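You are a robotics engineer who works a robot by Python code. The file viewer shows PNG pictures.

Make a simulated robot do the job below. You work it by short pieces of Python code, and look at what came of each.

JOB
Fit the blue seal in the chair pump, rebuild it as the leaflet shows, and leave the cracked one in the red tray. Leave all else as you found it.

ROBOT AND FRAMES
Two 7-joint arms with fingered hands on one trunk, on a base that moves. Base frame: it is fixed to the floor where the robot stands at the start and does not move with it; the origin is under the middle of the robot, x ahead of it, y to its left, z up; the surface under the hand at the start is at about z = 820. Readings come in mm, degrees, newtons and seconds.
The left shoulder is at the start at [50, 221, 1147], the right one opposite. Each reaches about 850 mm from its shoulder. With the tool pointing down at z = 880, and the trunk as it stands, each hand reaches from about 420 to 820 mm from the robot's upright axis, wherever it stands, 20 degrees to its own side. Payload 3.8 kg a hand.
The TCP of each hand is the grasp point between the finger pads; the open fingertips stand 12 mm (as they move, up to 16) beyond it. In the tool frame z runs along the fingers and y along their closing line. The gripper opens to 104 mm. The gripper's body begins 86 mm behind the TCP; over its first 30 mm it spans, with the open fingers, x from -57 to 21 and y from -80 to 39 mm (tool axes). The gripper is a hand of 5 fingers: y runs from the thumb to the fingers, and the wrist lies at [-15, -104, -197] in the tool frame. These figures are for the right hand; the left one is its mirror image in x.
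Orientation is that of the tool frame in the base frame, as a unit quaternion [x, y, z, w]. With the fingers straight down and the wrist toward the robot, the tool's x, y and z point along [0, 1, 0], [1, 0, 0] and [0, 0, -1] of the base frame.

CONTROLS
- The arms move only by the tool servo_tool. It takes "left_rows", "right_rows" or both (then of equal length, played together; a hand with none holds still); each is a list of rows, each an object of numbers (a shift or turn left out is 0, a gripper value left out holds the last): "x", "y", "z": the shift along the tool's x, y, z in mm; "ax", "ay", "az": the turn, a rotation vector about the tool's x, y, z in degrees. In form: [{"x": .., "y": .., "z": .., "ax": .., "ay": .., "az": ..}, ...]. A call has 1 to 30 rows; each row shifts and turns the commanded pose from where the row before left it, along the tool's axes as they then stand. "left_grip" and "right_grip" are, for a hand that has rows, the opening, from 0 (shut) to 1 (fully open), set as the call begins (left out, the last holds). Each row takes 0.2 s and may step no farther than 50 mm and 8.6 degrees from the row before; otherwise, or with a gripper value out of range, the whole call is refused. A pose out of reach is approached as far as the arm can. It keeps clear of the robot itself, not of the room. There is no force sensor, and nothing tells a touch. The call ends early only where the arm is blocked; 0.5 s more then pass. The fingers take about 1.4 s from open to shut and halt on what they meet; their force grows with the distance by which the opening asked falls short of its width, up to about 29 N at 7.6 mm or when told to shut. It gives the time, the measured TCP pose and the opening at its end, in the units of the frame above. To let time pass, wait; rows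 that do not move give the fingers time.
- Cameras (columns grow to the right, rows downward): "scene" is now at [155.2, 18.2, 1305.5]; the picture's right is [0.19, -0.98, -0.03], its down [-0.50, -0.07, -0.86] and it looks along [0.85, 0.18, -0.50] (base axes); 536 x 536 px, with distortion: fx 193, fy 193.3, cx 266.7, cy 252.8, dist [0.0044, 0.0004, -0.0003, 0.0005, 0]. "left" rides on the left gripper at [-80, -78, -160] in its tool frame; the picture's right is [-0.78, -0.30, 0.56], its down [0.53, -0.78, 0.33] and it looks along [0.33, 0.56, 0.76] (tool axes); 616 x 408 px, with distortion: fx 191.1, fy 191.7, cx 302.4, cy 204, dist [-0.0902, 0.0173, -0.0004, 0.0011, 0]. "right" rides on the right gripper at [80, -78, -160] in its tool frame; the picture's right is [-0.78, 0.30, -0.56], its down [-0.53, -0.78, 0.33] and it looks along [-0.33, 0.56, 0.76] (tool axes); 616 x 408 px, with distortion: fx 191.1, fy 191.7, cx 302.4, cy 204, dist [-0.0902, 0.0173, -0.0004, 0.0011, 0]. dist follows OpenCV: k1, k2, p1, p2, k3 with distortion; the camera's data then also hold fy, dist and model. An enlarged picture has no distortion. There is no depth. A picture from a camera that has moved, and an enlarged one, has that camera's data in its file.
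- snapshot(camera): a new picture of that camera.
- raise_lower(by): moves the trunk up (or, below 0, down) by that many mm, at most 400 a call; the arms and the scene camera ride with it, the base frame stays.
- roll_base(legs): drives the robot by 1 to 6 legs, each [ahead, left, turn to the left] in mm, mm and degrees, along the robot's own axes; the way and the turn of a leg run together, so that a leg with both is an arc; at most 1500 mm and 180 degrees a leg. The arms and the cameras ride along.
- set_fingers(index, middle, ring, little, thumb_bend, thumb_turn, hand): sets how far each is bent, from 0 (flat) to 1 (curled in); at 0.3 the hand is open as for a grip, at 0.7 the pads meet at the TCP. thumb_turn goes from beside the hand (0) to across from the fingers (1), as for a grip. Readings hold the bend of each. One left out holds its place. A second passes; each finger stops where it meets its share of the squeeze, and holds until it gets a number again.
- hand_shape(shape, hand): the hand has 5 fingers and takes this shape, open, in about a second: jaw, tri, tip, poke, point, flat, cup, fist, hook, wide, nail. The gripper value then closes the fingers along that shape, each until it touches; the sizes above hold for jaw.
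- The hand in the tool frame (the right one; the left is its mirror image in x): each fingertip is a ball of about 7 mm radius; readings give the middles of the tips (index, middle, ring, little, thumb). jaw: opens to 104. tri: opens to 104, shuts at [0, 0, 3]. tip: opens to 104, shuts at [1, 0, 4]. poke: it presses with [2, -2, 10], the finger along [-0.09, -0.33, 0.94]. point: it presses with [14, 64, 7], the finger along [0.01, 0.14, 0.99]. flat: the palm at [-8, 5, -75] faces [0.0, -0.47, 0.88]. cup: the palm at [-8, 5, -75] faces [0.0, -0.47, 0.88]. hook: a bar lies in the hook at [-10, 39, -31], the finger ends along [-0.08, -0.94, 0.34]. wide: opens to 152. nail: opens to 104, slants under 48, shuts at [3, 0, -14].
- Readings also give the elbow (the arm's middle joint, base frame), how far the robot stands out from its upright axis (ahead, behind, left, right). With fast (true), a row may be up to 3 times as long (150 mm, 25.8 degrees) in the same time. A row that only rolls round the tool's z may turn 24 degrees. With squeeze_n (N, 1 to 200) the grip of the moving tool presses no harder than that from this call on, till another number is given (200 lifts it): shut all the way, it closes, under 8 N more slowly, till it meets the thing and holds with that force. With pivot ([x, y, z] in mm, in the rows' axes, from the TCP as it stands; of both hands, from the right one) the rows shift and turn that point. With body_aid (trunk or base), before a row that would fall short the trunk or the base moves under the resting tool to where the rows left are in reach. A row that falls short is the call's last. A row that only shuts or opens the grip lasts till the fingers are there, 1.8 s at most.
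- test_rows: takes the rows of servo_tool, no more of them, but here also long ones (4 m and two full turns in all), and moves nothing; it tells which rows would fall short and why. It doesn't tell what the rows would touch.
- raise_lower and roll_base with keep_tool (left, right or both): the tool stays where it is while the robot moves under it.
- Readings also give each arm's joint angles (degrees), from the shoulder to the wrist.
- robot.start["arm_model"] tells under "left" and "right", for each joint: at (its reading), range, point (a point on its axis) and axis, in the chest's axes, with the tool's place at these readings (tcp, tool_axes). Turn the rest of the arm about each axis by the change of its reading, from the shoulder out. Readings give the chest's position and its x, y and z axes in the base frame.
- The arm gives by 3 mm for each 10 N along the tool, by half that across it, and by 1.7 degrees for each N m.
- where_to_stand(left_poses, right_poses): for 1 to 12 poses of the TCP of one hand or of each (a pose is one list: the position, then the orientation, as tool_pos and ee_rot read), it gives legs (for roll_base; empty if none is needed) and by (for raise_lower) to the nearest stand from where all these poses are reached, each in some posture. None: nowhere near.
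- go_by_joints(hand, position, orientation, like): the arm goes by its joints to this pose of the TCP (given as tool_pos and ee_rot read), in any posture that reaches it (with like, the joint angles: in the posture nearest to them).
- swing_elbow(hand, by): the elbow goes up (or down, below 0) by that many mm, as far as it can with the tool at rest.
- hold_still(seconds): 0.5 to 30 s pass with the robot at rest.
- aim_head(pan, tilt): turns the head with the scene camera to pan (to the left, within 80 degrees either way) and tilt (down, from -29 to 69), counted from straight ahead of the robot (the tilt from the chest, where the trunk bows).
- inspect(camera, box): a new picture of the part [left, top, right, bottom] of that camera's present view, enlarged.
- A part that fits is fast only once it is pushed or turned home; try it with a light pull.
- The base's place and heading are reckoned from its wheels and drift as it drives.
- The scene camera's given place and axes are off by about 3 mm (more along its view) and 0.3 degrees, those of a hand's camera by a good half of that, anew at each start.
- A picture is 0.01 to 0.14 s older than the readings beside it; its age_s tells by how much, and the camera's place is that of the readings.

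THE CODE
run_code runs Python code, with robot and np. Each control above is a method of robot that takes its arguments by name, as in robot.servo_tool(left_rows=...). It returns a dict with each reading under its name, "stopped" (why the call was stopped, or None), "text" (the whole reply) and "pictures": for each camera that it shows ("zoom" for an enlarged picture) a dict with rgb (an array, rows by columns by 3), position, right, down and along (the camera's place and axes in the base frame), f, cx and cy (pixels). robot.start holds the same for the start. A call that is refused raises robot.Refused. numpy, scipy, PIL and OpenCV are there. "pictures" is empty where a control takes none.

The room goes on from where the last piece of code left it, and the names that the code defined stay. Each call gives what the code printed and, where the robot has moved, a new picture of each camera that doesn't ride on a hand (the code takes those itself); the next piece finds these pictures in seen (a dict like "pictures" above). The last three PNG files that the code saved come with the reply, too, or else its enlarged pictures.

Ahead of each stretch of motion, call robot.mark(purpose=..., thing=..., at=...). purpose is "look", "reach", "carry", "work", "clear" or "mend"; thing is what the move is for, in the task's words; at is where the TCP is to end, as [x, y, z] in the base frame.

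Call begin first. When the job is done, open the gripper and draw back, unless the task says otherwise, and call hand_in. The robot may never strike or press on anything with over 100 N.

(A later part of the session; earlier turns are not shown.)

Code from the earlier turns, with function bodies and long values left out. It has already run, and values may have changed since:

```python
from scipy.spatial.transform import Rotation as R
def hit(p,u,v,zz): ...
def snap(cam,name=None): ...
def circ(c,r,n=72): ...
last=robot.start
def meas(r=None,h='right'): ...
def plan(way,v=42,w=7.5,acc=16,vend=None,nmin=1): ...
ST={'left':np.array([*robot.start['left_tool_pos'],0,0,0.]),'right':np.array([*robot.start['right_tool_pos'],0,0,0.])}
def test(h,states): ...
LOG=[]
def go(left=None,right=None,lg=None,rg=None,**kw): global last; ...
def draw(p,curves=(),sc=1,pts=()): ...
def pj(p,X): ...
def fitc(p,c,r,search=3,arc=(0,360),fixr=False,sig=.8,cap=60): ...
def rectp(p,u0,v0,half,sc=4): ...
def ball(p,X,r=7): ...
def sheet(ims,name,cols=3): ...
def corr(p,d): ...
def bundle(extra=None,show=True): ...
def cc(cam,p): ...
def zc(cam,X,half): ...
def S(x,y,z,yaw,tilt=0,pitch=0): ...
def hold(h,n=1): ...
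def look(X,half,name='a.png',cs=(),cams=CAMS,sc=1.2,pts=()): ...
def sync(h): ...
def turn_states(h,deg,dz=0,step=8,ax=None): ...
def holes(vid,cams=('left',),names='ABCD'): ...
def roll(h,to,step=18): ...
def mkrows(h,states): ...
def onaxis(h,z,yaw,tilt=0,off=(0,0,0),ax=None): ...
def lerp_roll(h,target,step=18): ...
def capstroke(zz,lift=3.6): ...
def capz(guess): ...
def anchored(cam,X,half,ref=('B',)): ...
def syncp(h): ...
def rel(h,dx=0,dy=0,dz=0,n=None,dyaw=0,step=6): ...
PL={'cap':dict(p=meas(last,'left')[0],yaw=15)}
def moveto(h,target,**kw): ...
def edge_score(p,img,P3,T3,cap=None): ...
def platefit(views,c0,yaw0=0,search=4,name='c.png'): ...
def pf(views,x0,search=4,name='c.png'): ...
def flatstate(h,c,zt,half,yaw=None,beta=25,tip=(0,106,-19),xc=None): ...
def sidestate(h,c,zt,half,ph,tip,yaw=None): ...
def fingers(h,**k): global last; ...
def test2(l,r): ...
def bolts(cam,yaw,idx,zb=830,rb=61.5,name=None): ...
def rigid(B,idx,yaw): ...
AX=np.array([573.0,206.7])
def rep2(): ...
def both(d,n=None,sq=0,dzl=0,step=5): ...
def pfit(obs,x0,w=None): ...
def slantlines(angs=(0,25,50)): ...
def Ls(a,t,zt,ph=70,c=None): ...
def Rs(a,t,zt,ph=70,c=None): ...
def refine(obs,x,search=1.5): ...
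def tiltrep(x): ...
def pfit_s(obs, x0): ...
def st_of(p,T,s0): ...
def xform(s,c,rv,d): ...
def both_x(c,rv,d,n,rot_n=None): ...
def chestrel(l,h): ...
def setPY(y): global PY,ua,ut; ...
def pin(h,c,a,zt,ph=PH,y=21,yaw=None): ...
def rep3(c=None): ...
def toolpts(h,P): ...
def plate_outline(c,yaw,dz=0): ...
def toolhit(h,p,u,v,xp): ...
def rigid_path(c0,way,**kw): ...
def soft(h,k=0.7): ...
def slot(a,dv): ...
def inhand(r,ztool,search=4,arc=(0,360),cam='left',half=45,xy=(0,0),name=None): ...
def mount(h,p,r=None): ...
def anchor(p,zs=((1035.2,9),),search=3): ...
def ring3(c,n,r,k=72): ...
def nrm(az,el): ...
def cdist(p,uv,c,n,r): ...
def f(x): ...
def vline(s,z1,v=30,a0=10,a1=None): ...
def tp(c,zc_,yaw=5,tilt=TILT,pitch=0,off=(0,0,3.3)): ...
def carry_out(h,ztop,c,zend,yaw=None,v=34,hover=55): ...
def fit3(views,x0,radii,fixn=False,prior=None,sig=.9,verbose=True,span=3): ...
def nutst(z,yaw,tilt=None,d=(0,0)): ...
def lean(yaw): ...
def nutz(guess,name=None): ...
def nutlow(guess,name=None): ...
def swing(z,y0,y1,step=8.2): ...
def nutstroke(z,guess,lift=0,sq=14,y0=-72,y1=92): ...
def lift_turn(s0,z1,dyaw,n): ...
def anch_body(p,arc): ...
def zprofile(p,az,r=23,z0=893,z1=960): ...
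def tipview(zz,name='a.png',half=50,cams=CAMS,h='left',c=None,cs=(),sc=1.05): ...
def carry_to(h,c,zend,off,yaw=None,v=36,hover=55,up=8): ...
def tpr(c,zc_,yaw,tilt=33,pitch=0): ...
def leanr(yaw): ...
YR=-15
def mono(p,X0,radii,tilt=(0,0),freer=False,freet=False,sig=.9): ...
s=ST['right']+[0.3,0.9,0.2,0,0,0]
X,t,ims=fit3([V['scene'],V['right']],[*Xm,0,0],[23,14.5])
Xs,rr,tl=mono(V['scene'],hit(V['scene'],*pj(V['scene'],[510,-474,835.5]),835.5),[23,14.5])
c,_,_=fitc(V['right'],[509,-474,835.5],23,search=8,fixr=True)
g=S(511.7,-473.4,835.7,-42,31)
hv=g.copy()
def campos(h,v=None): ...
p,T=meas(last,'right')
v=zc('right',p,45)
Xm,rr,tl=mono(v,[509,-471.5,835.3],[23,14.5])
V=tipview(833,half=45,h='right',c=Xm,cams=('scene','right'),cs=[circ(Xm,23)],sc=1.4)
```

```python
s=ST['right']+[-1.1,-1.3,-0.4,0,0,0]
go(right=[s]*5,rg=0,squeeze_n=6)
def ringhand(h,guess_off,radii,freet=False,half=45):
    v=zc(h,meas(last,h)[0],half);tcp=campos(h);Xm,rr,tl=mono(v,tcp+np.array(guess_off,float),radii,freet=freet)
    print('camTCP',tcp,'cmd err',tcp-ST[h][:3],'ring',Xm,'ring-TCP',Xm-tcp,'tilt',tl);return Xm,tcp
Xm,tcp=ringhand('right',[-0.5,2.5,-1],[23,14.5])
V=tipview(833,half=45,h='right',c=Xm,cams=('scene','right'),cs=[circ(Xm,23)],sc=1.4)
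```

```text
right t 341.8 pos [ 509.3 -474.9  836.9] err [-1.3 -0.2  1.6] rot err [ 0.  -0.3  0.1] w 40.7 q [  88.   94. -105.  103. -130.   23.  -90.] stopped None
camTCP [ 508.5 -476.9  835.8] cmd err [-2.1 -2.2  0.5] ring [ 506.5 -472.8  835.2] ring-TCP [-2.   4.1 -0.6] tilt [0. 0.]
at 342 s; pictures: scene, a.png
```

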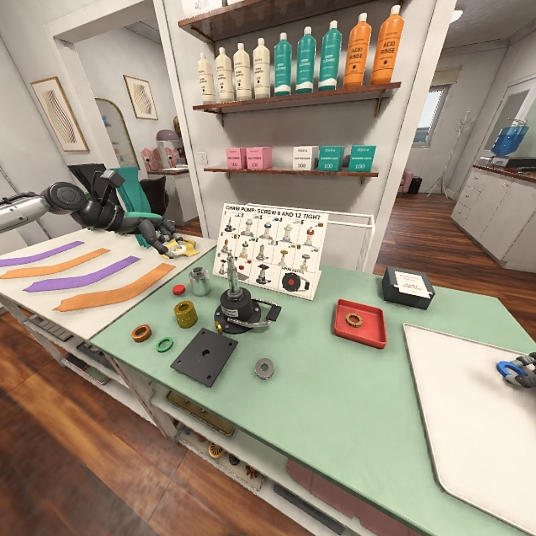

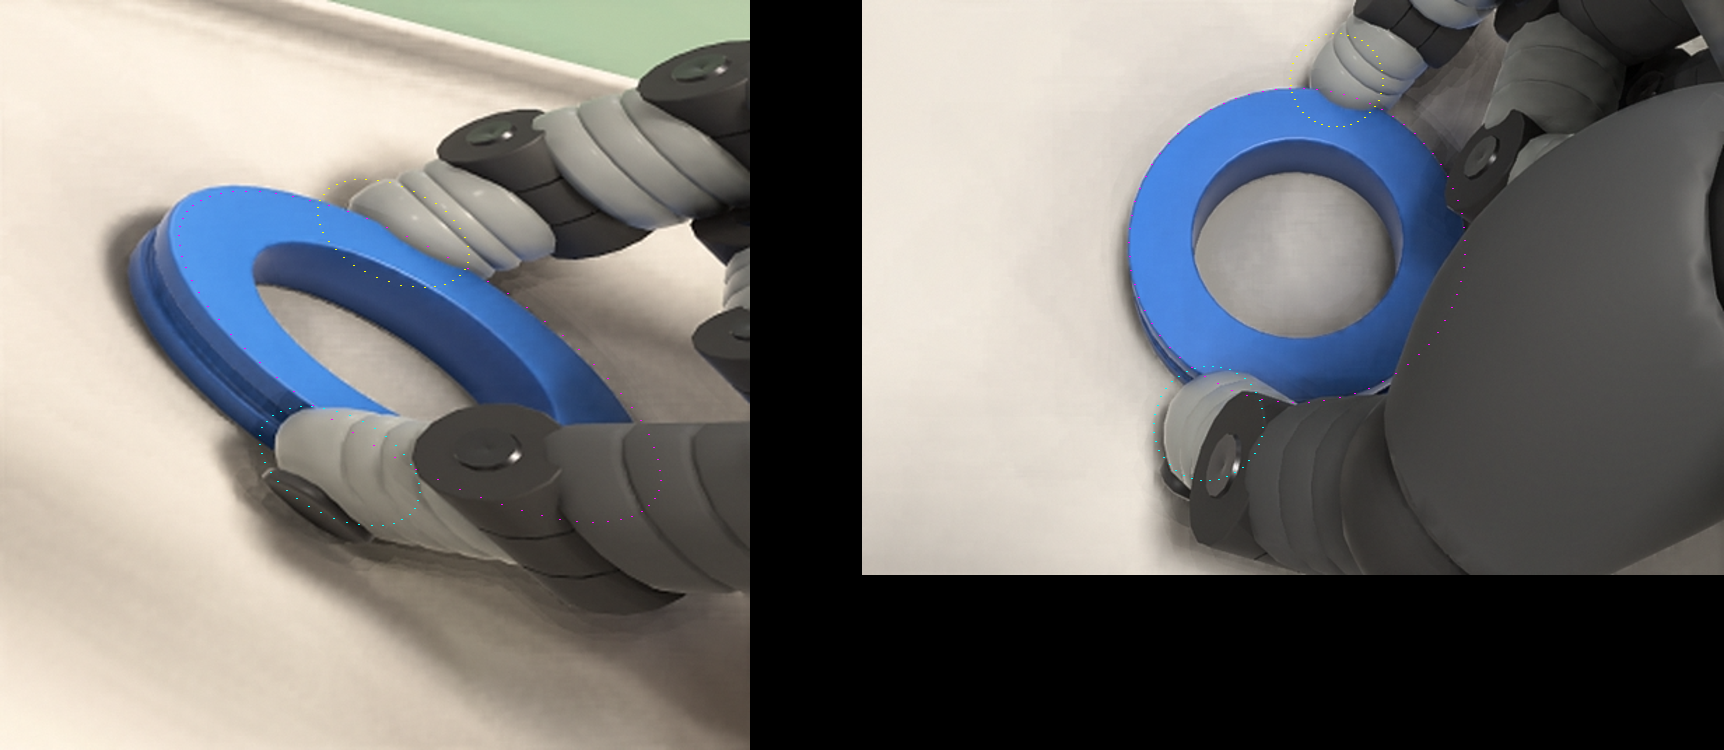

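```python
robot.mark(purpose='carry',thing='blue seal to the pump',at=[573,205,925])
go(right=vline(ST['right'],ST['right'][2]+36,v=16,a0=6,a1=14))
Xm,tcp=ringhand('right',[-2,4,-0.6],[23,14.5],freet=True)
V=tipview(Xm[2],half=45,h='right',c=Xm,cams=('scene','right'),cs=[circ(Xm,23)],sc=1.4)
Xw,tw=ringhand('left',[-1.6,-1.5,-1.3],[23,14.8],freet=True)
```

```text
right t 343.1 pos [ 508.8 -474.9  873.5] err [-1.8 -0.2  2.2] rot err [ 0.  -0.4  0.1] w 40.2 q [  89.   97. -100.  106. -122.   28.  -98.] stopped None
camTCP [ 509.3 -475.3  873.4] cmd err [-1.3 -0.6  2.1] ring [ 507.1 -471.5  872.8] ring-TCP [-2.2  3.8 -0.6] tilt [0.5 0.3]
camTCP [ 554.3  349.4 1063.5] cmd err [-0.7  0.3  1.5] ring [ 552.6  346.5 1062.8] ring-TCP [-1.7 -2.9 -0.6] tilt [0.1 0.2]
at 343 s; pictures: scene, a.png
```

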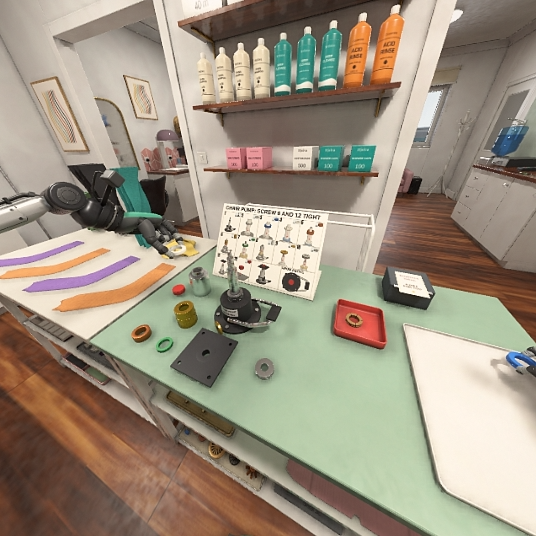

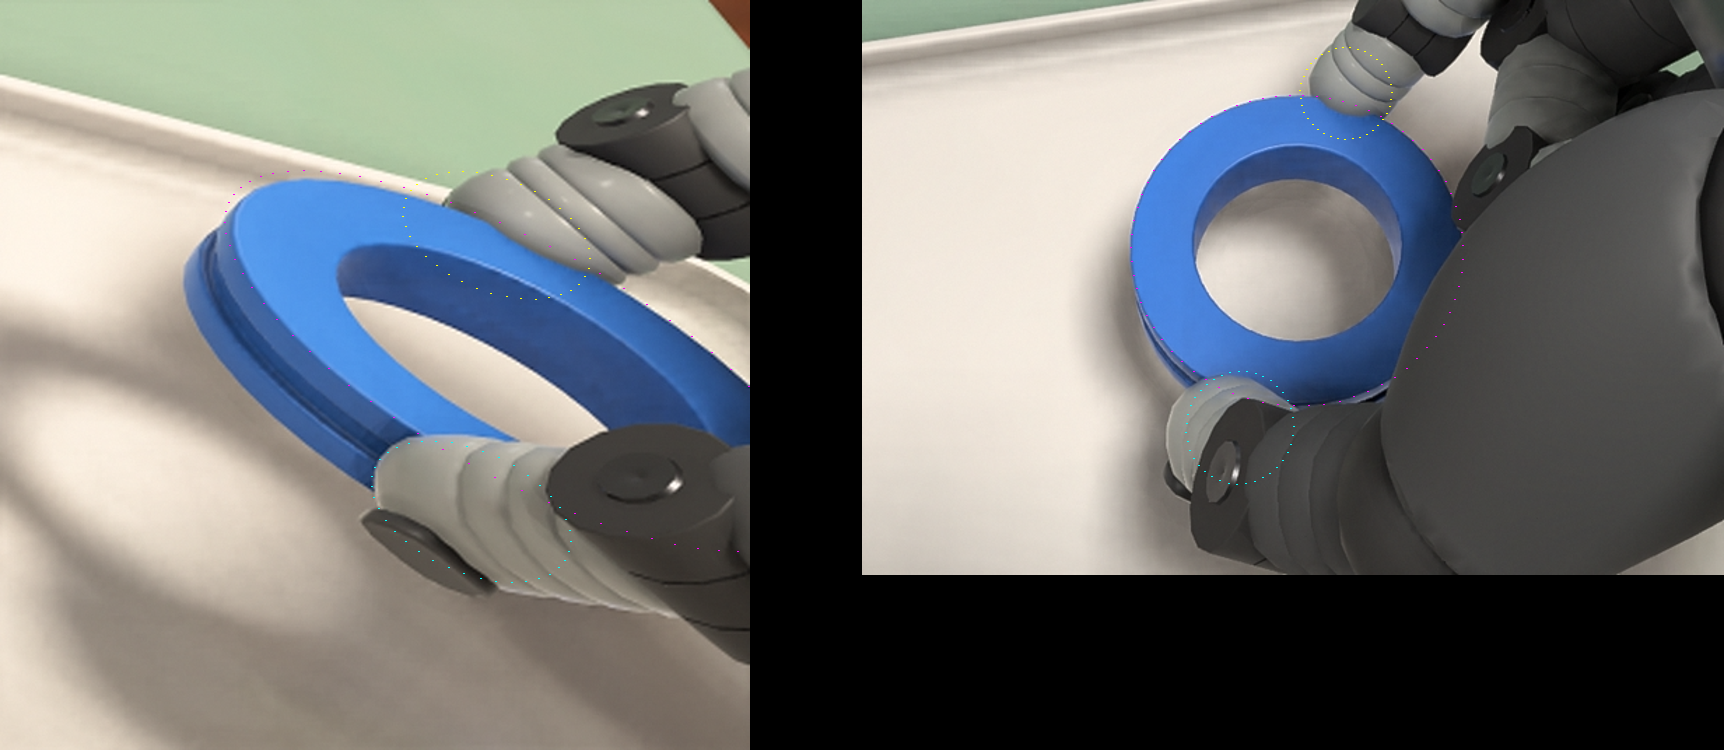

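```python
s0=ST['right'].copy();top=S(577.3,204.3,1076,-15,31)
m0=s0.copy();m0[2]=935;m0[1]+=15
m1=s0+(top-s0)*.42;m1[2]=1050
m2=s0+(top-s0)*.85;m2[2]=1090
st=plan([s0,m0,m1,m2,top],v=42,acc=14,vend=9);print(test('right',st),len(st))
go(right=st)
Xm,tcp=ringhand('right',[-3.7,2.4,-0.6],[23,14.5],freet=True)
assert np.linalg.norm(Xm[:2]-AX)<4
go(right=vline(ST['right'],1015,v=18,a0=8,a1=6))
Xm,tcp=ringhand('right',[-3.7,2.4,-0.6],[23,14.5],freet=True)
V=look([*AX,1015],48,'a.png',cs=[circ([*AX,1035.2],9),circ([*AX,999.5],14),circ(Xm,23)],sc=1.05)
```

```text
every row is in reach 22
right t 348.1 pos [ 575.2  203.9 1075.2] err [-2.1 -0.4 -0.8] rot err [ 0.2 -0.2 -0.1] w 40.2 q [ 109.   -0.  -88.   75. -120.   70.  -73.] stopped None
camTCP [ 576.3  203.2 1075.5] cmd err [-1.  -1.1 -0.5] ring [ 572.6  206.4 1075.2] ring-TCP [-3.7  3.2 -0.3] tilt [0.8 0.9]
right t 349.8 pos [ 576.3  205.  1016.3] err [-1.   0.7  1.3] rot err [ 0.3 -0.1 -0. ] w 40.2 q [ 104.    0.  -92.   77. -125.   66.  -68.] stopped None
camTCP [ 576.7  203.4 1016.4] cmd err [-0.6 -0.9  1.4] ring [ 573.3  205.8 1015.8] ring-TCP [-3.3  2.4 -0.6] tilt [0.2 0.5]
at 350 s; pictures: scene, a.png
```

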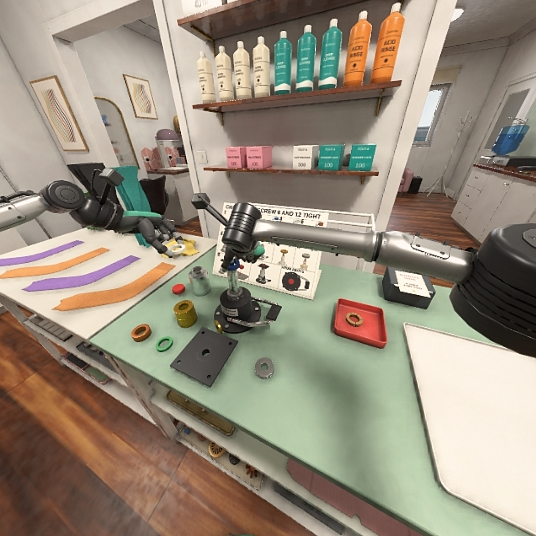

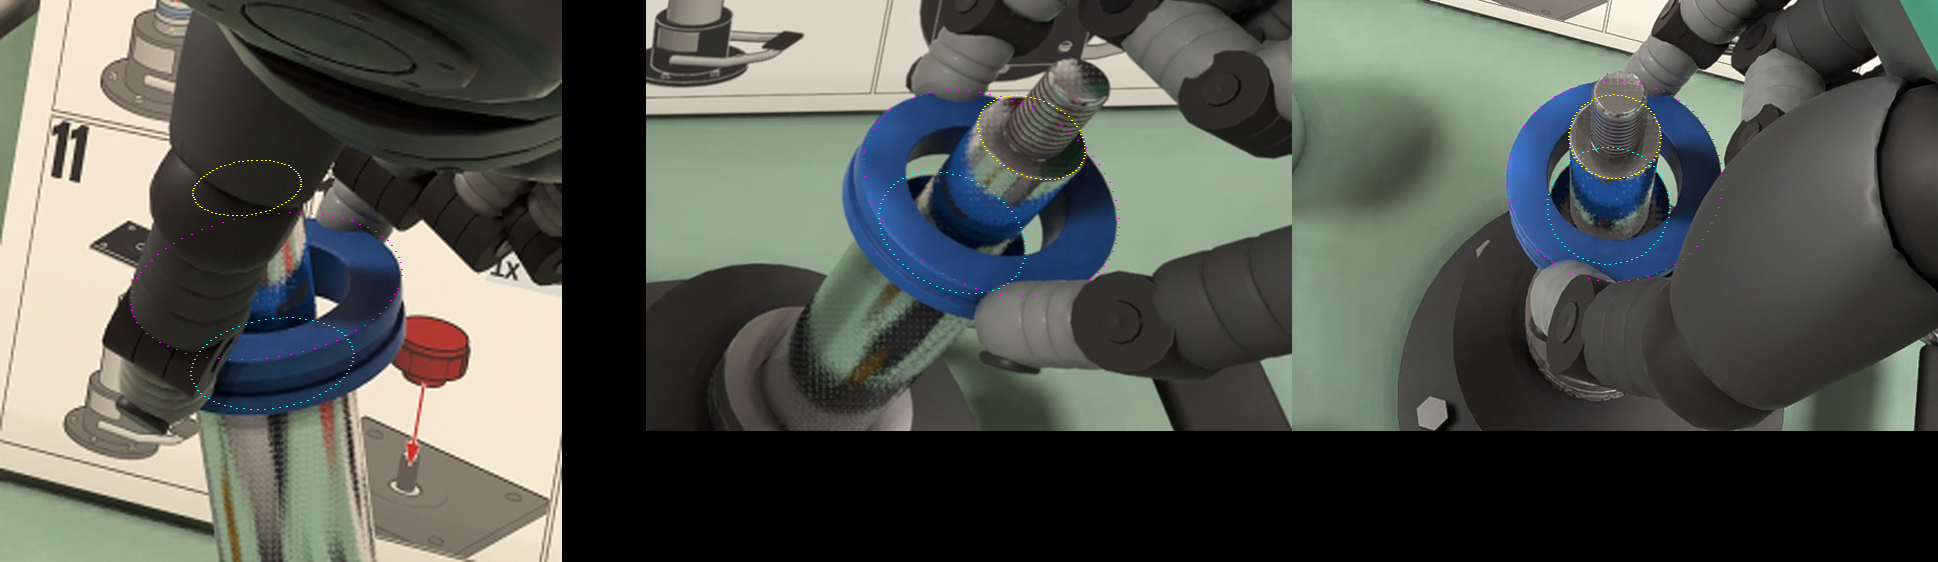

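```python
def relring(X0,radii,cams,zs=((1035.2,9),),half=42,name='a.png',span=2.4,sc=1.05):
    vs=[]
    for c in cams:
        v=zc(c,[*AX,(X0[2]+zs[0][0])/2],half);v,d=anchor(v,zs,search=3);vs.append(v)
    X,t,ims=fit3(vs,[*X0,0,0],radii,span=span,verbose=False)
    M=R.from_rotvec(np.radians([*t,0])).as_matrix();n=M[:,2]
    sheet([draw(v,[ring3(X,n,r) for r in radii]+[circ([*AX,z_],r) for z_,r in zs]+[circ([*AX,999.5],14)],sc) for v in vs],name,3)
    print('ring',X.round(2),'off',(X[:2]-AX).round(2),'tilt',t.round(1));return X,t,vs
X,t,vs=relring(Xm,[23,14.5],('left','right'),sc=1.5)
for v in vs: print(mono(v,X,[23,14.5])[0].round(2))
```

```text
ring [ 573.6  206.2 1015.7] off [ 0.6 -0.5] tilt [-0.5  0.2]
[ 572.9  207.3 1017.2]
[ 573.7  206.2 1015.6]
at 350 s; pictures: a.png
```

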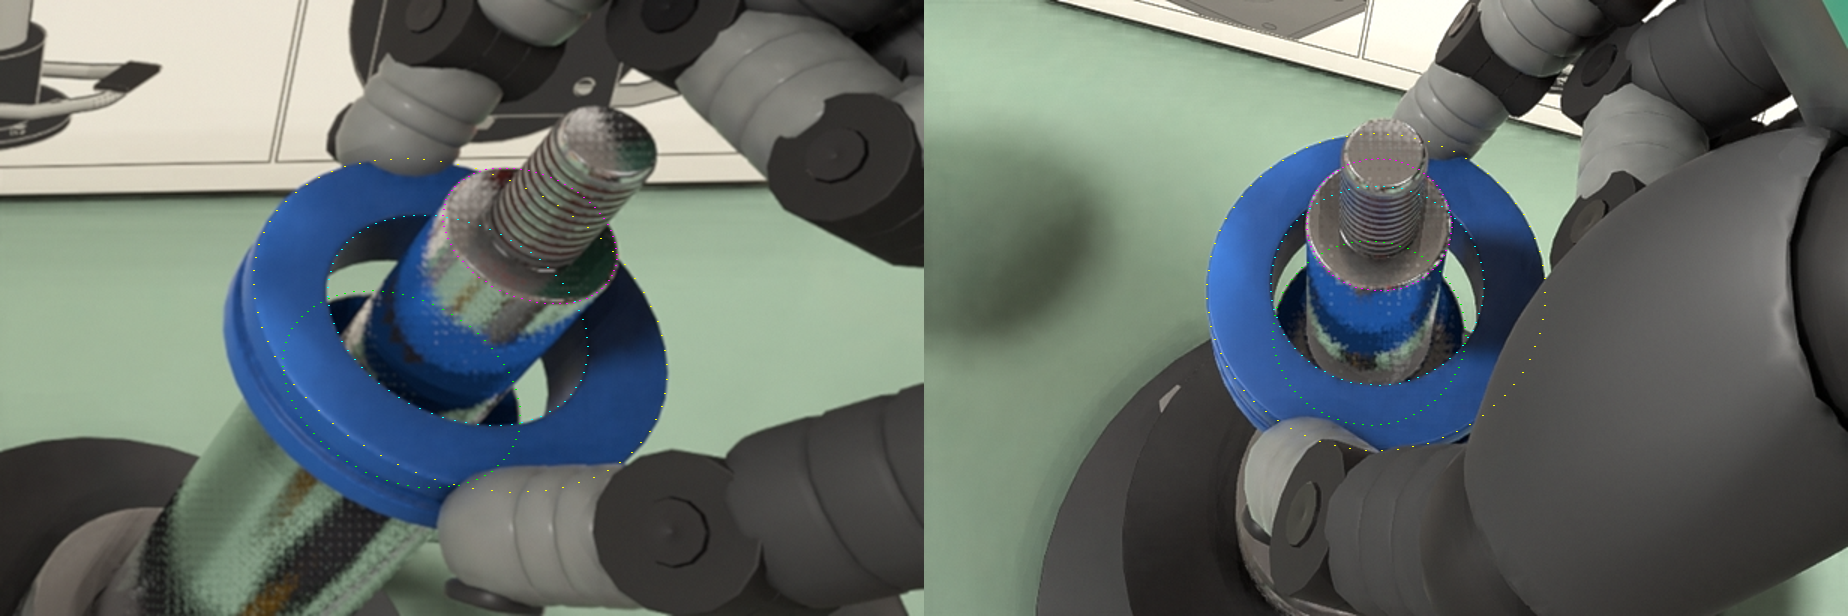

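```python
s=ST['right']+[-0.6,0.5,-1.5,0,0,0]
go(right=[s,s+[0,0,-2,0,0,0],s+[0,0,-4,0,0,0],s+[0,0,-6.5,0,0,0],s+[0,0,-9.5,0,0,0]])
Xm,tcp=ringhand('right',[-3.4,2.5,-0.6],[23,14.5],freet=True)
X,t,vs=relring(Xm,[23,14.5],('left','right'),sc=1.5)
```

```text
right t 351.1 pos [ 577.9  204.6 1005.6] err [ 1.2 -0.2  1.6] rot err [ 0.2 -0.1  0.1] w 40.2 q [ 104.    0.  -93.   77. -126.   65.  -67.] stopped None
camTCP [ 576.7  204.9 1004.9] cmd err [-0.   0.1  0.9] ring [ 573.2  207.3 1004.2] ring-TCP [-3.4  2.3 -0.6] tilt [0.2 0.3]
ring [ 573.2  206.8 1003.6] off [0.2 0.1] tilt [-0.1  0.7]
at 351 s; pictures: scene, a.png
```

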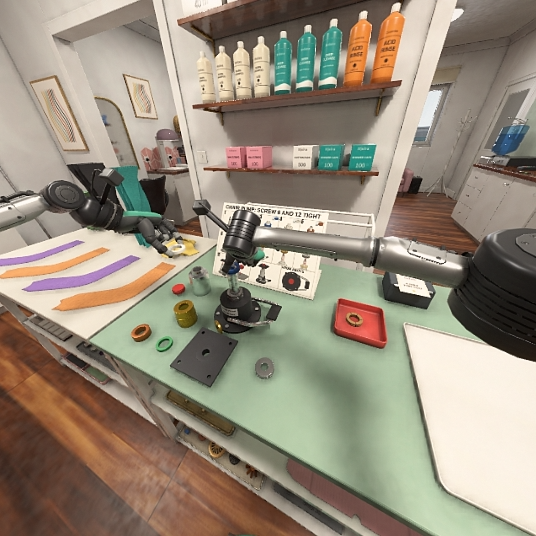

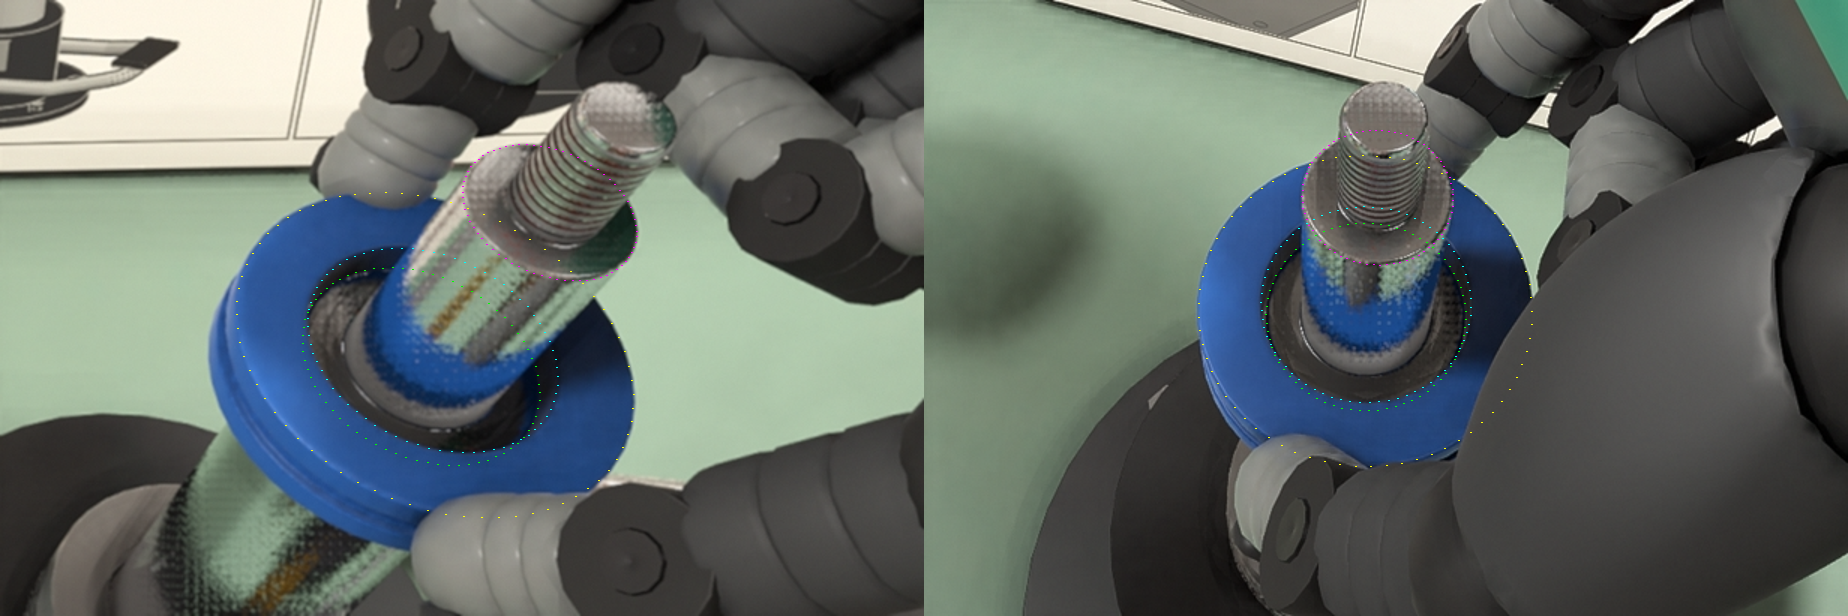

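```python
go(right=vline(ST['right'],924.2,v=13,a0=6,a1=3))
Xm,tcp=ringhand('right',[-3.4,2.5,-0.6],[23,14.5],freet=True)
V=look([*AX,920],45,'a.png',cs=[circ([*AX,924.6],23),circ([*AX,913.4],23)],sc=1.05)
```

```text
right t 353.6 pos [576.  205.2 925.7] err [-0.7  0.4  1.5] rot err [ 0.3 -0.1 -0. ] w 41.4 q [  97.   -1.  -99.   76. -134.   60.  -62.] stopped None
camTCP [575.7 205.  926.4] cmd err [-1.   0.2  2.2] ring [571.5 207.4 928. ] ring-TCP [-4.2  2.4  1.6] tilt [0.2 0.7]
at 354 s; pictures: scene, a.png
```

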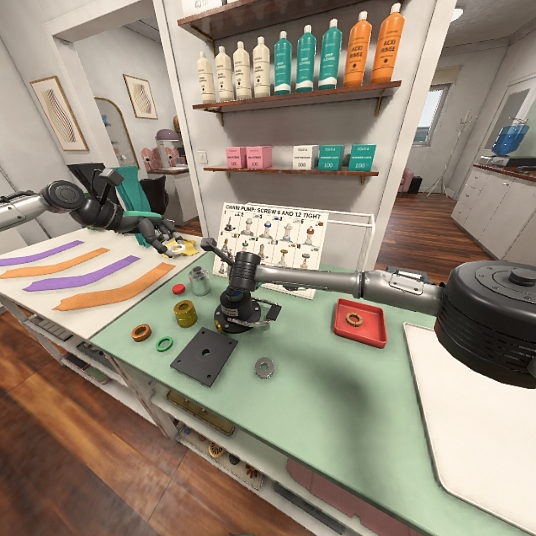

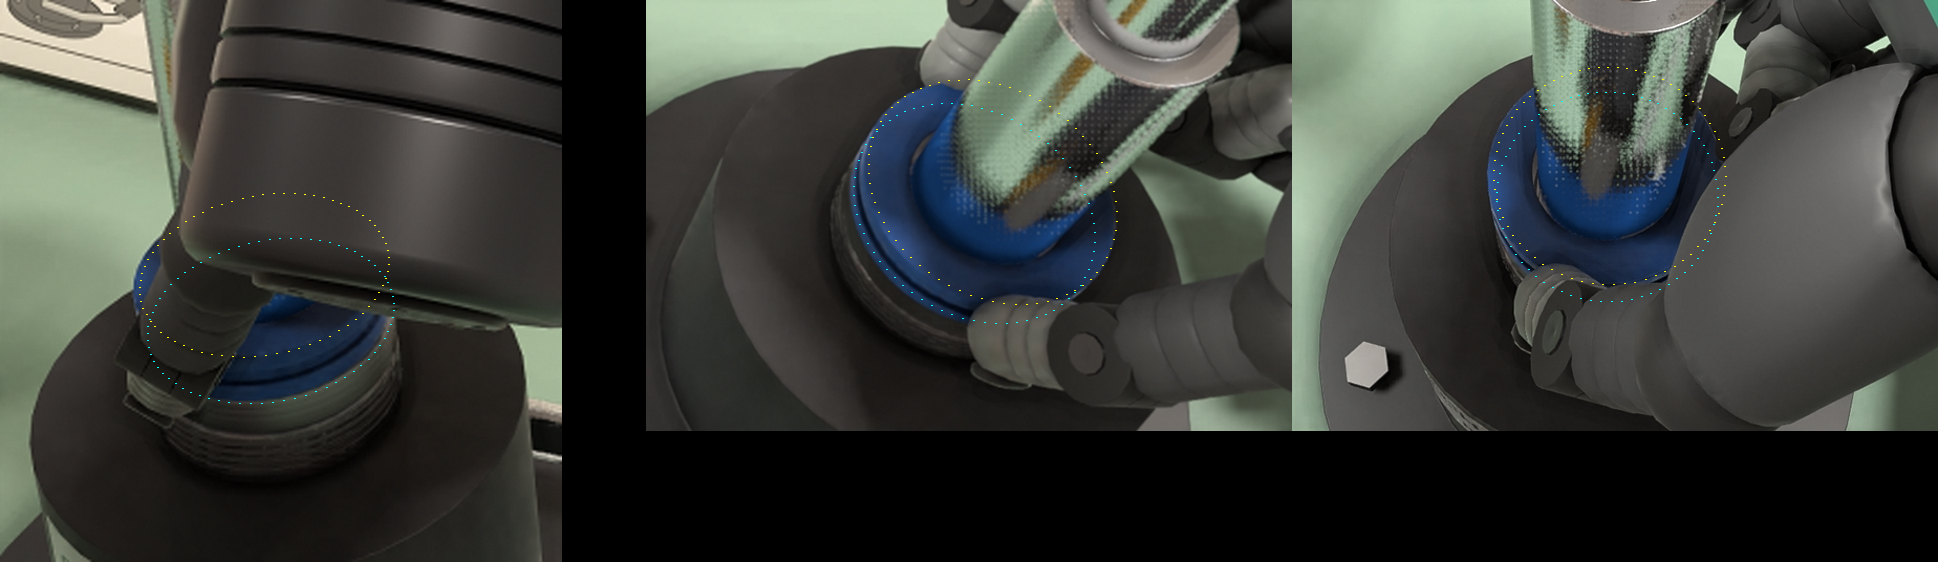

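```python
robot.mark(purpose='clear',thing='blue seal',at=[590,-110,1010])
go(right=hold('right',3),rg=0.57)
s0=ST['right'].copy();m=s0.copy();m[:2]+=60*leanr(YR);m[2]+=12
m1=m.copy();m1[:2]+=70*leanr(YR);m1[2]=975
PARK=S(590,-110,1010,0,45)
Rr=plan([s0,m,m1,PARK],v=40,acc=14)
top=S(574.6,208.2,1072,5,-33)
m=top.copy();m[1]+=45;m[2]+=8
Lr=hold('left',6)+plan([ST['left'],m,top],v=30,acc=10,vend=8)
robot.mark(purpose='carry',thing='white ring (part 4)',at=[574,209,934])
go(left=Lr,right=Rr)
Xm,tcp=ringhand('left',[-1.7,-2.9,-0.6],[23,14.8],freet=True)
assert np.linalg.norm(Xm[:2]-AX)<4
go(left=vline(ST['left'],1012.5,v=18,a0=8,a1=6))
Xm,tcp=ringhand('left',[-1.7,-2.9,-0.6],[23,14.8],freet=True)
X,t,vs=relring(Xm,[23,14.8],('scene','left','right'))
ps=anch_body(zc('scene',[*AX,915],55),(60,330));print(zprofile(ps,range(185,225,2),z1=930));draw(ps,sc=1.5).save('b.png')
```

```text
right t 355.3 pos [577.1 206.9 924.7] err [0.4 2.1 0.5] rot err [ 0.2  0.  -0. ] w 58.7 q [  97.   -1.  -99.   76. -134.   60.  -62.] stopped None
left t 358.5 pos [ 575.   206.7 1071.4] err [ 0.4 -1.5 -0.6] rot err [-0.2  0.1  0.4] w 40.1 q [ 121.   68. -104.  104.   95.  -47.   54.] stopped None
right t 358.5 pos [ 590.8 -109.4 1011.3] err [0.8 0.6 1.3] rot err [-0.  -0.3 -0. ] w 59.0 q [ 102.   60.  -96.  102.  -88.   31. -122.] stopped None
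camTCP [ 573.8  206.5 1070.9] cmd err [-0.8 -1.7 -1.1] ring [ 572.8  204.5 1070.2] ring-TCP [-1.  -2.  -0.7] tilt [-0.1  0.4]
left t 360.2 pos [ 576.1  208.1 1011.8] err [ 1.5 -0.1 -0.7] rot err [-0.1 -0.   0.4] w 40.1 q [ 115.   70. -106.  106.   90.  -40.   55.] stopped None
camTCP [ 574.1  206.2 1012.3] cmd err [-0.5 -2.  -0.2] ring [ 572.5  204.3 1013.2] ring-TCP [-1.6 -2.   0.9] tilt [-0.3  1.6]
ring [ 573.1  204.7 1012.3] off [ 0.1 -2. ] tilt [-0.3  0.7]
anchor [0.  0.3 0. ]
[(np.float64(895.4), np.float64(1.5)), (np.float64(898.9), np.float64(1.0)), (np.float64(900.8), np.float64(1.5)), (np.float64(902.8), np.float64(1.5)), (np.float64(904.8), np.float64(17.1)), (np.float64(905.6), np.float64(19.2)), (np.float64(906.6), np.float64(1.2)), (np.float64(910.5), np.float64(1.1)), (np.float64(912.1), np.float64(1.1)), (np.float64(913.2), np.float64(13.8)), (np.float64(913.9), np.float64(13.9)), (np.float64(917.2), np.float64(7.7)), (np.float64(918.0), np.float64(2.0)), (np.float64(919.0), np.float64(8.5)), (np.float64(920.0), np.float64(5.4)), (np.float64(921.0), np.float64(7.3)), (np.float64(924.3), np.float64(12.2)), (np.float64(925.1), np.float64(3.0)), (np.float64(929.4), np.float64(1.5))]
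at 360 s; pictures: scene, a.png, b.png
```

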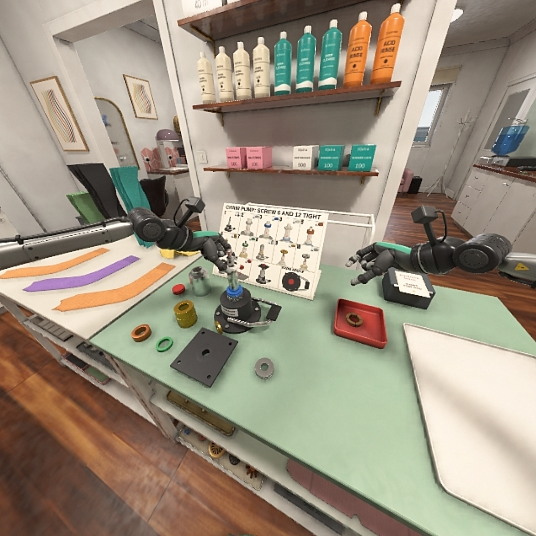

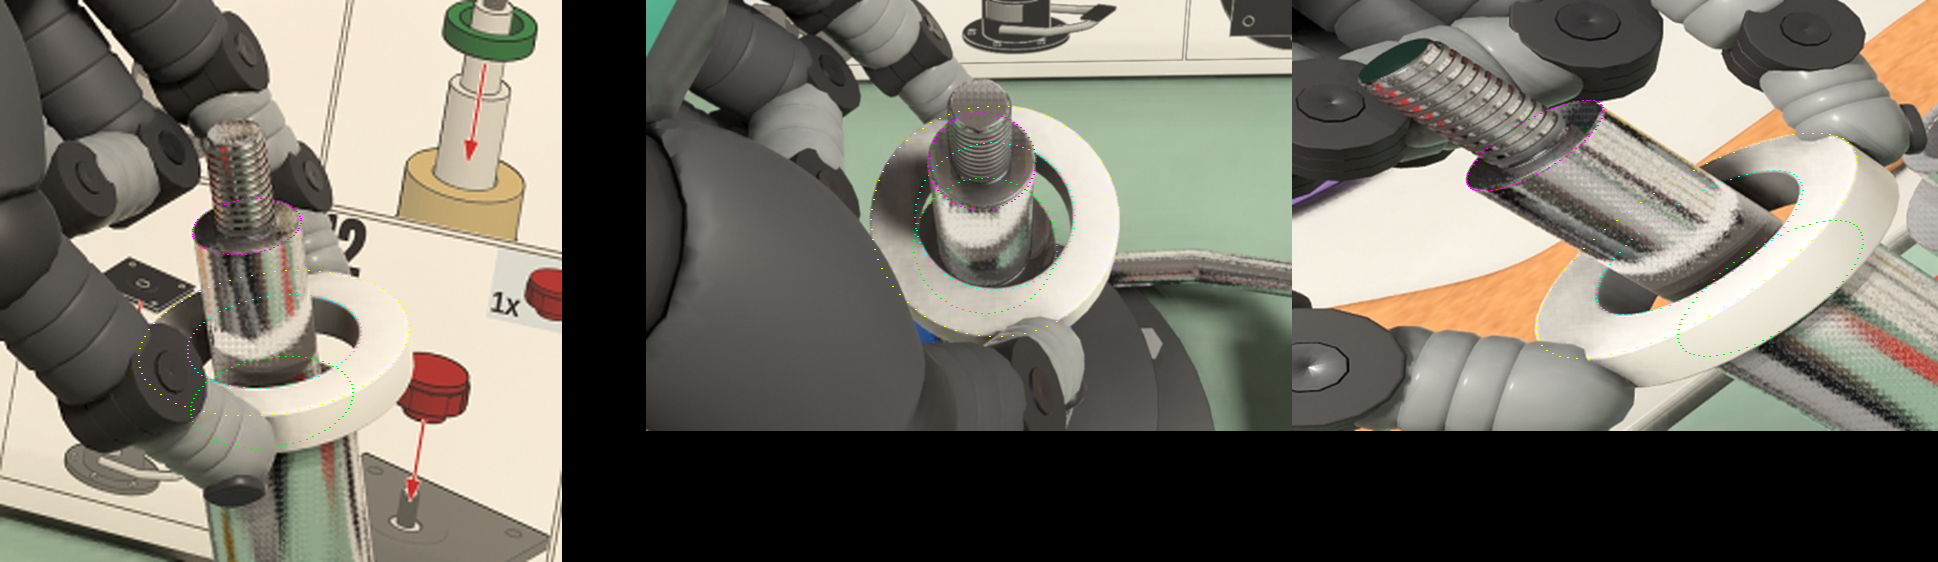

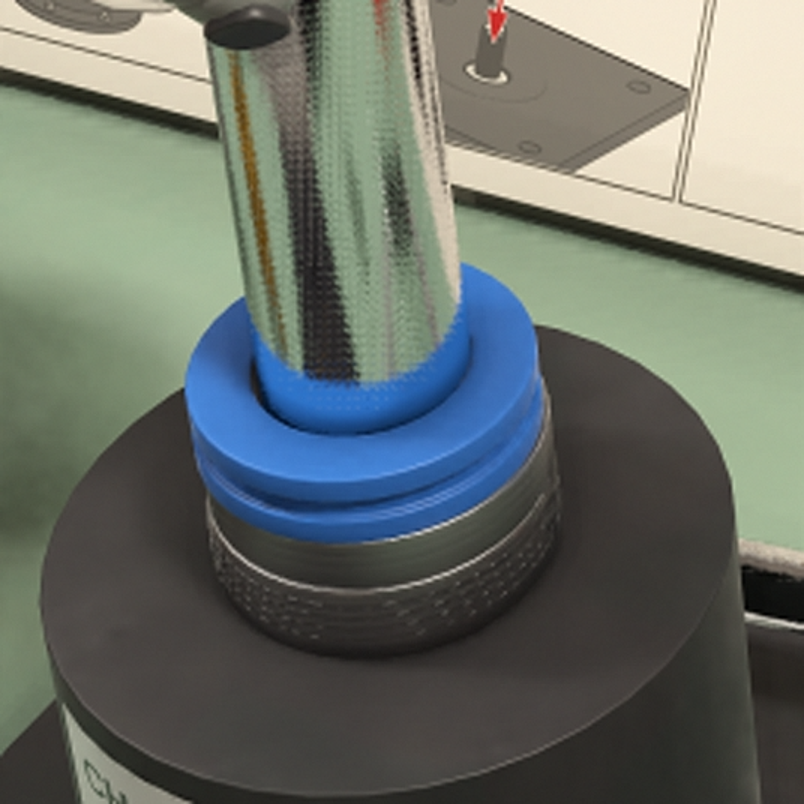

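```python
def over(h,dxy,dz):
    s=ST[h]+[dxy[0],dxy[1],-1,0,0,0];out=[s];zz=0
    while zz<dz-1-1e-6:
        zz=min(dz-1,zz+(2 if zz<4 else 3));out.append(s+[0,0,-zz,0,0,0])
    return out
go(left=over('left',(-0.1,2.0),10))
X,t,vs=relring(X+[0,2,-10],[23,14.8],('scene','left','right'))
assert X[2]<1004 and np.abs(t).max()<3
go(left=vline(ST['left'],ST['left'][2]-(X[2]-932.6)-0.5,v=13,a0=6,a1=3))
V=look([*AX,928],45,'b.png',cs=[circ([*AX,932.6],23)],sc=1.05)
```

```text
left t 361.4 pos [ 574.4  209.1 1002. ] err [-0.1 -1.1 -0.5] rot err [-0.1 -0.   0.4] w 40.1 q [ 114.   70. -107.  106.   89.  -39.   55.] stopped None
ring [ 573.4  206.4 1002.6] off [ 0.4 -0.3] tilt [-0.3  0.5]
left t 363.6 pos [575.2 209.6 932.7] err [ 0.7 -0.6  0.7] rot err [-0.2 -0.1  0.4] w 38.4 q [ 107.   68. -111.  105.   82.  -30.   58.] stopped None
at 364 s; pictures: scene, a.png, b.png
```

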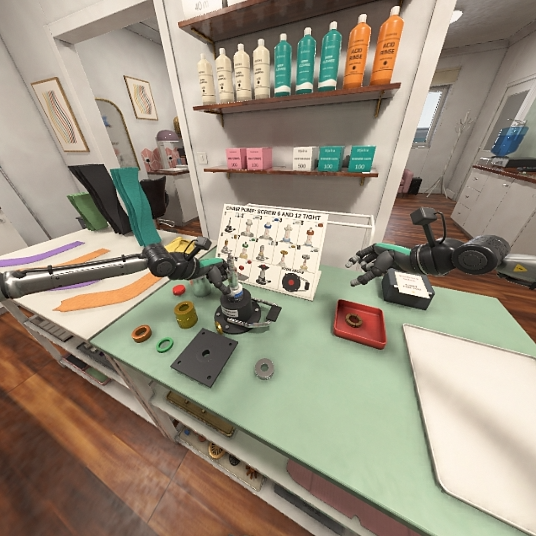

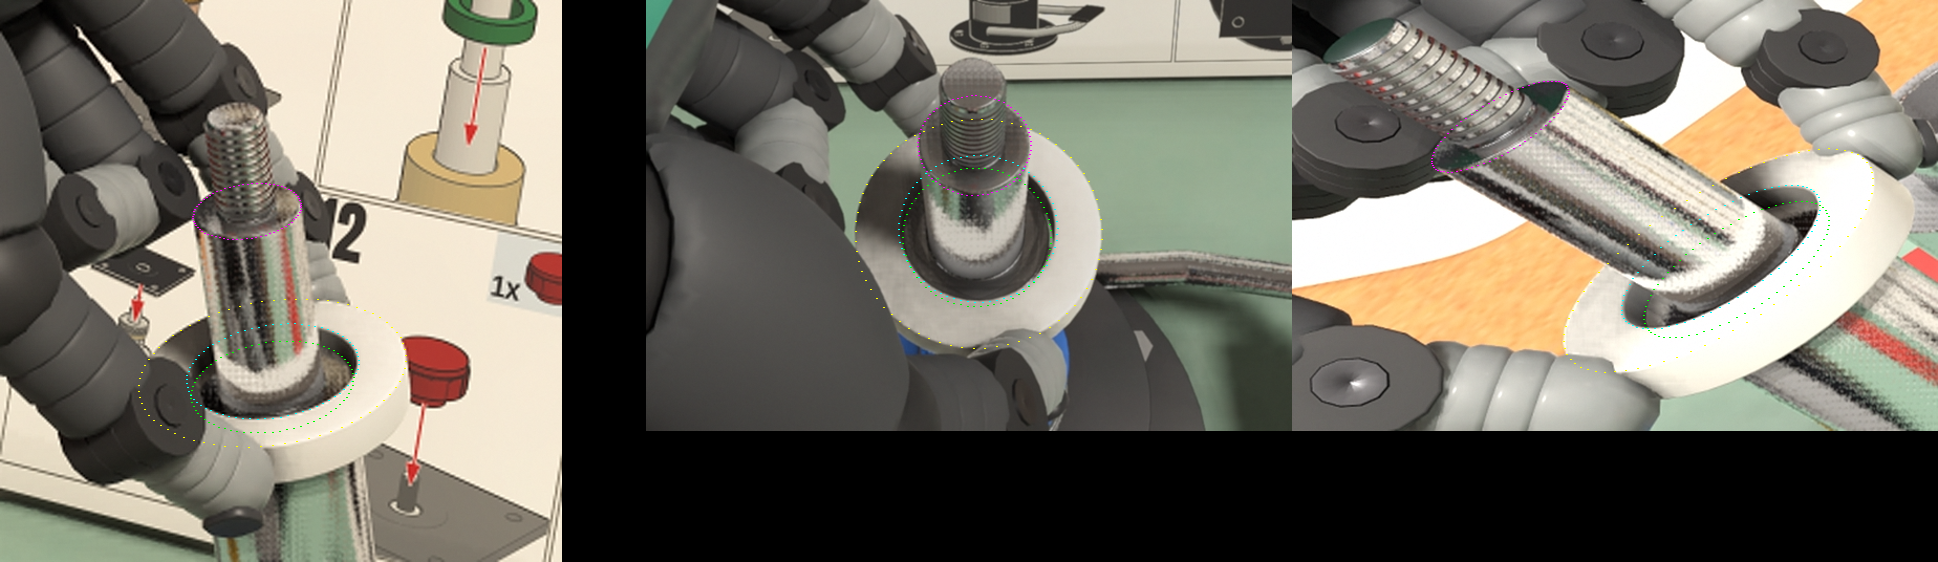

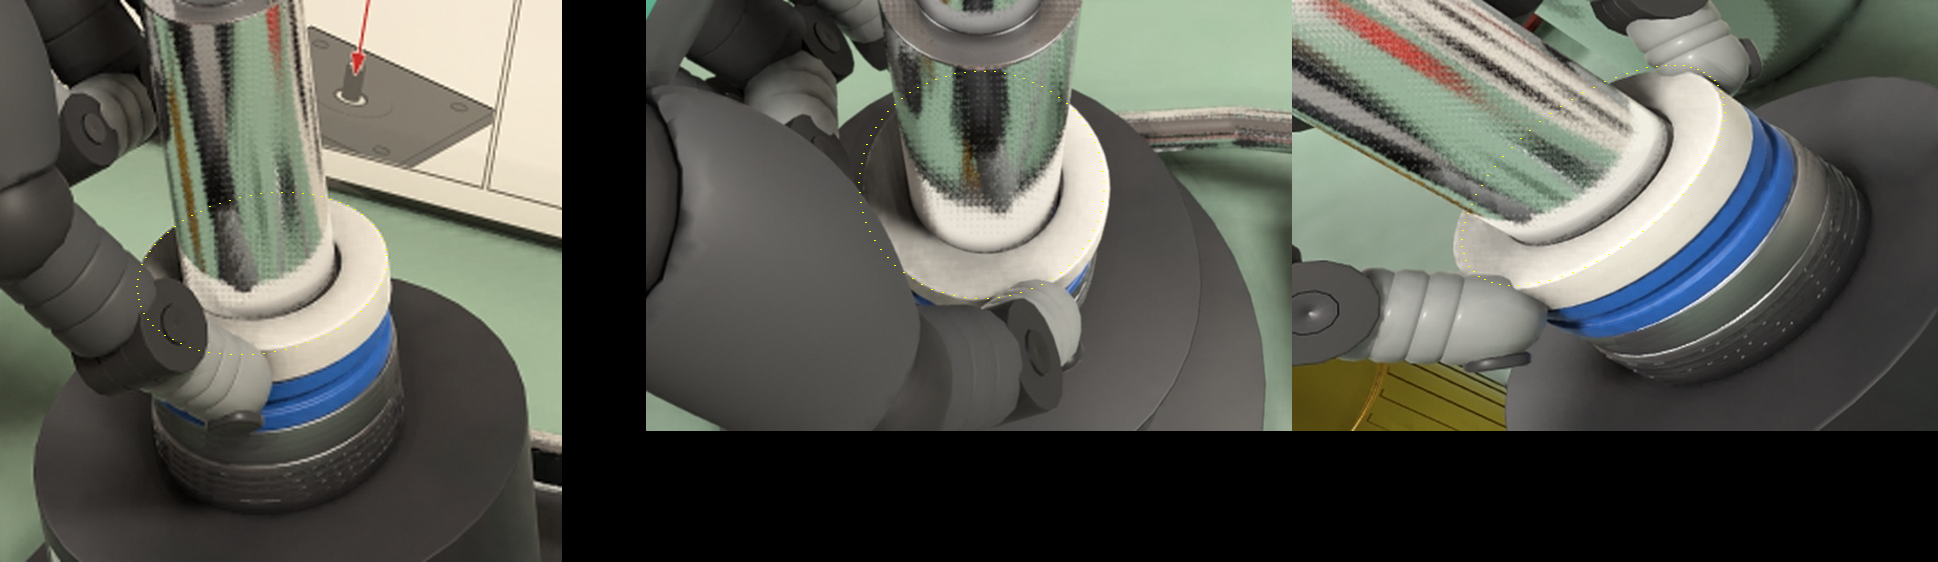

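```python
robot.mark(purpose='clear',thing='white ring (part 4)',at=[568,265,940])
go(left=hold('left',3),lg=0.57)
g=PL['bush']['state'].copy();g[1]+=0.7
robot.mark(purpose='reach',thing='bush (part 5)',at=[float(v) for v in g[:3]])
m=ST['left'].copy();m[:2]+=55*lean(5);m[2]+=6
m1=S(500,400,935,5,-33);m0=g.copy();m0[2]+=55
go(left=plan([ST['left'],m,m1,m0,g],v=38,acc=14,vend=7))
Xm,tcp=ringhand('left',[-1.5,-2.2,2],[23,14.8])
V=tipview(833,half=45,c=Xm,cams=('scene','left'),cs=[circ(Xm,23)],sc=1.2)
```

```text
left t 365.3 pos [574.5 209.2 931.8] err [ 0.  -1.  -0.2] rot err [-0.1  0.1  0.4] w 61.0 q [ 107.   68. -111.  105.   82.  -30.   58.] stopped None
left t 368.4 pos [449.7 459.  836.7] err [-2.  -1.3 -0.8] rot err [-0.1  0.1  0.4] w 61.0 q [  99.   97. -116.   92.  140.  -34.  -24.] stopped None
camTCP [446.7 459.1 837.8] cmd err [-5.  -1.2  0.3] ring [447.  457.7 840.1] ring-TCP [ 0.3 -1.4  2.3] tilt [0. 0.]
at 368 s; pictures: scene, a.png
```

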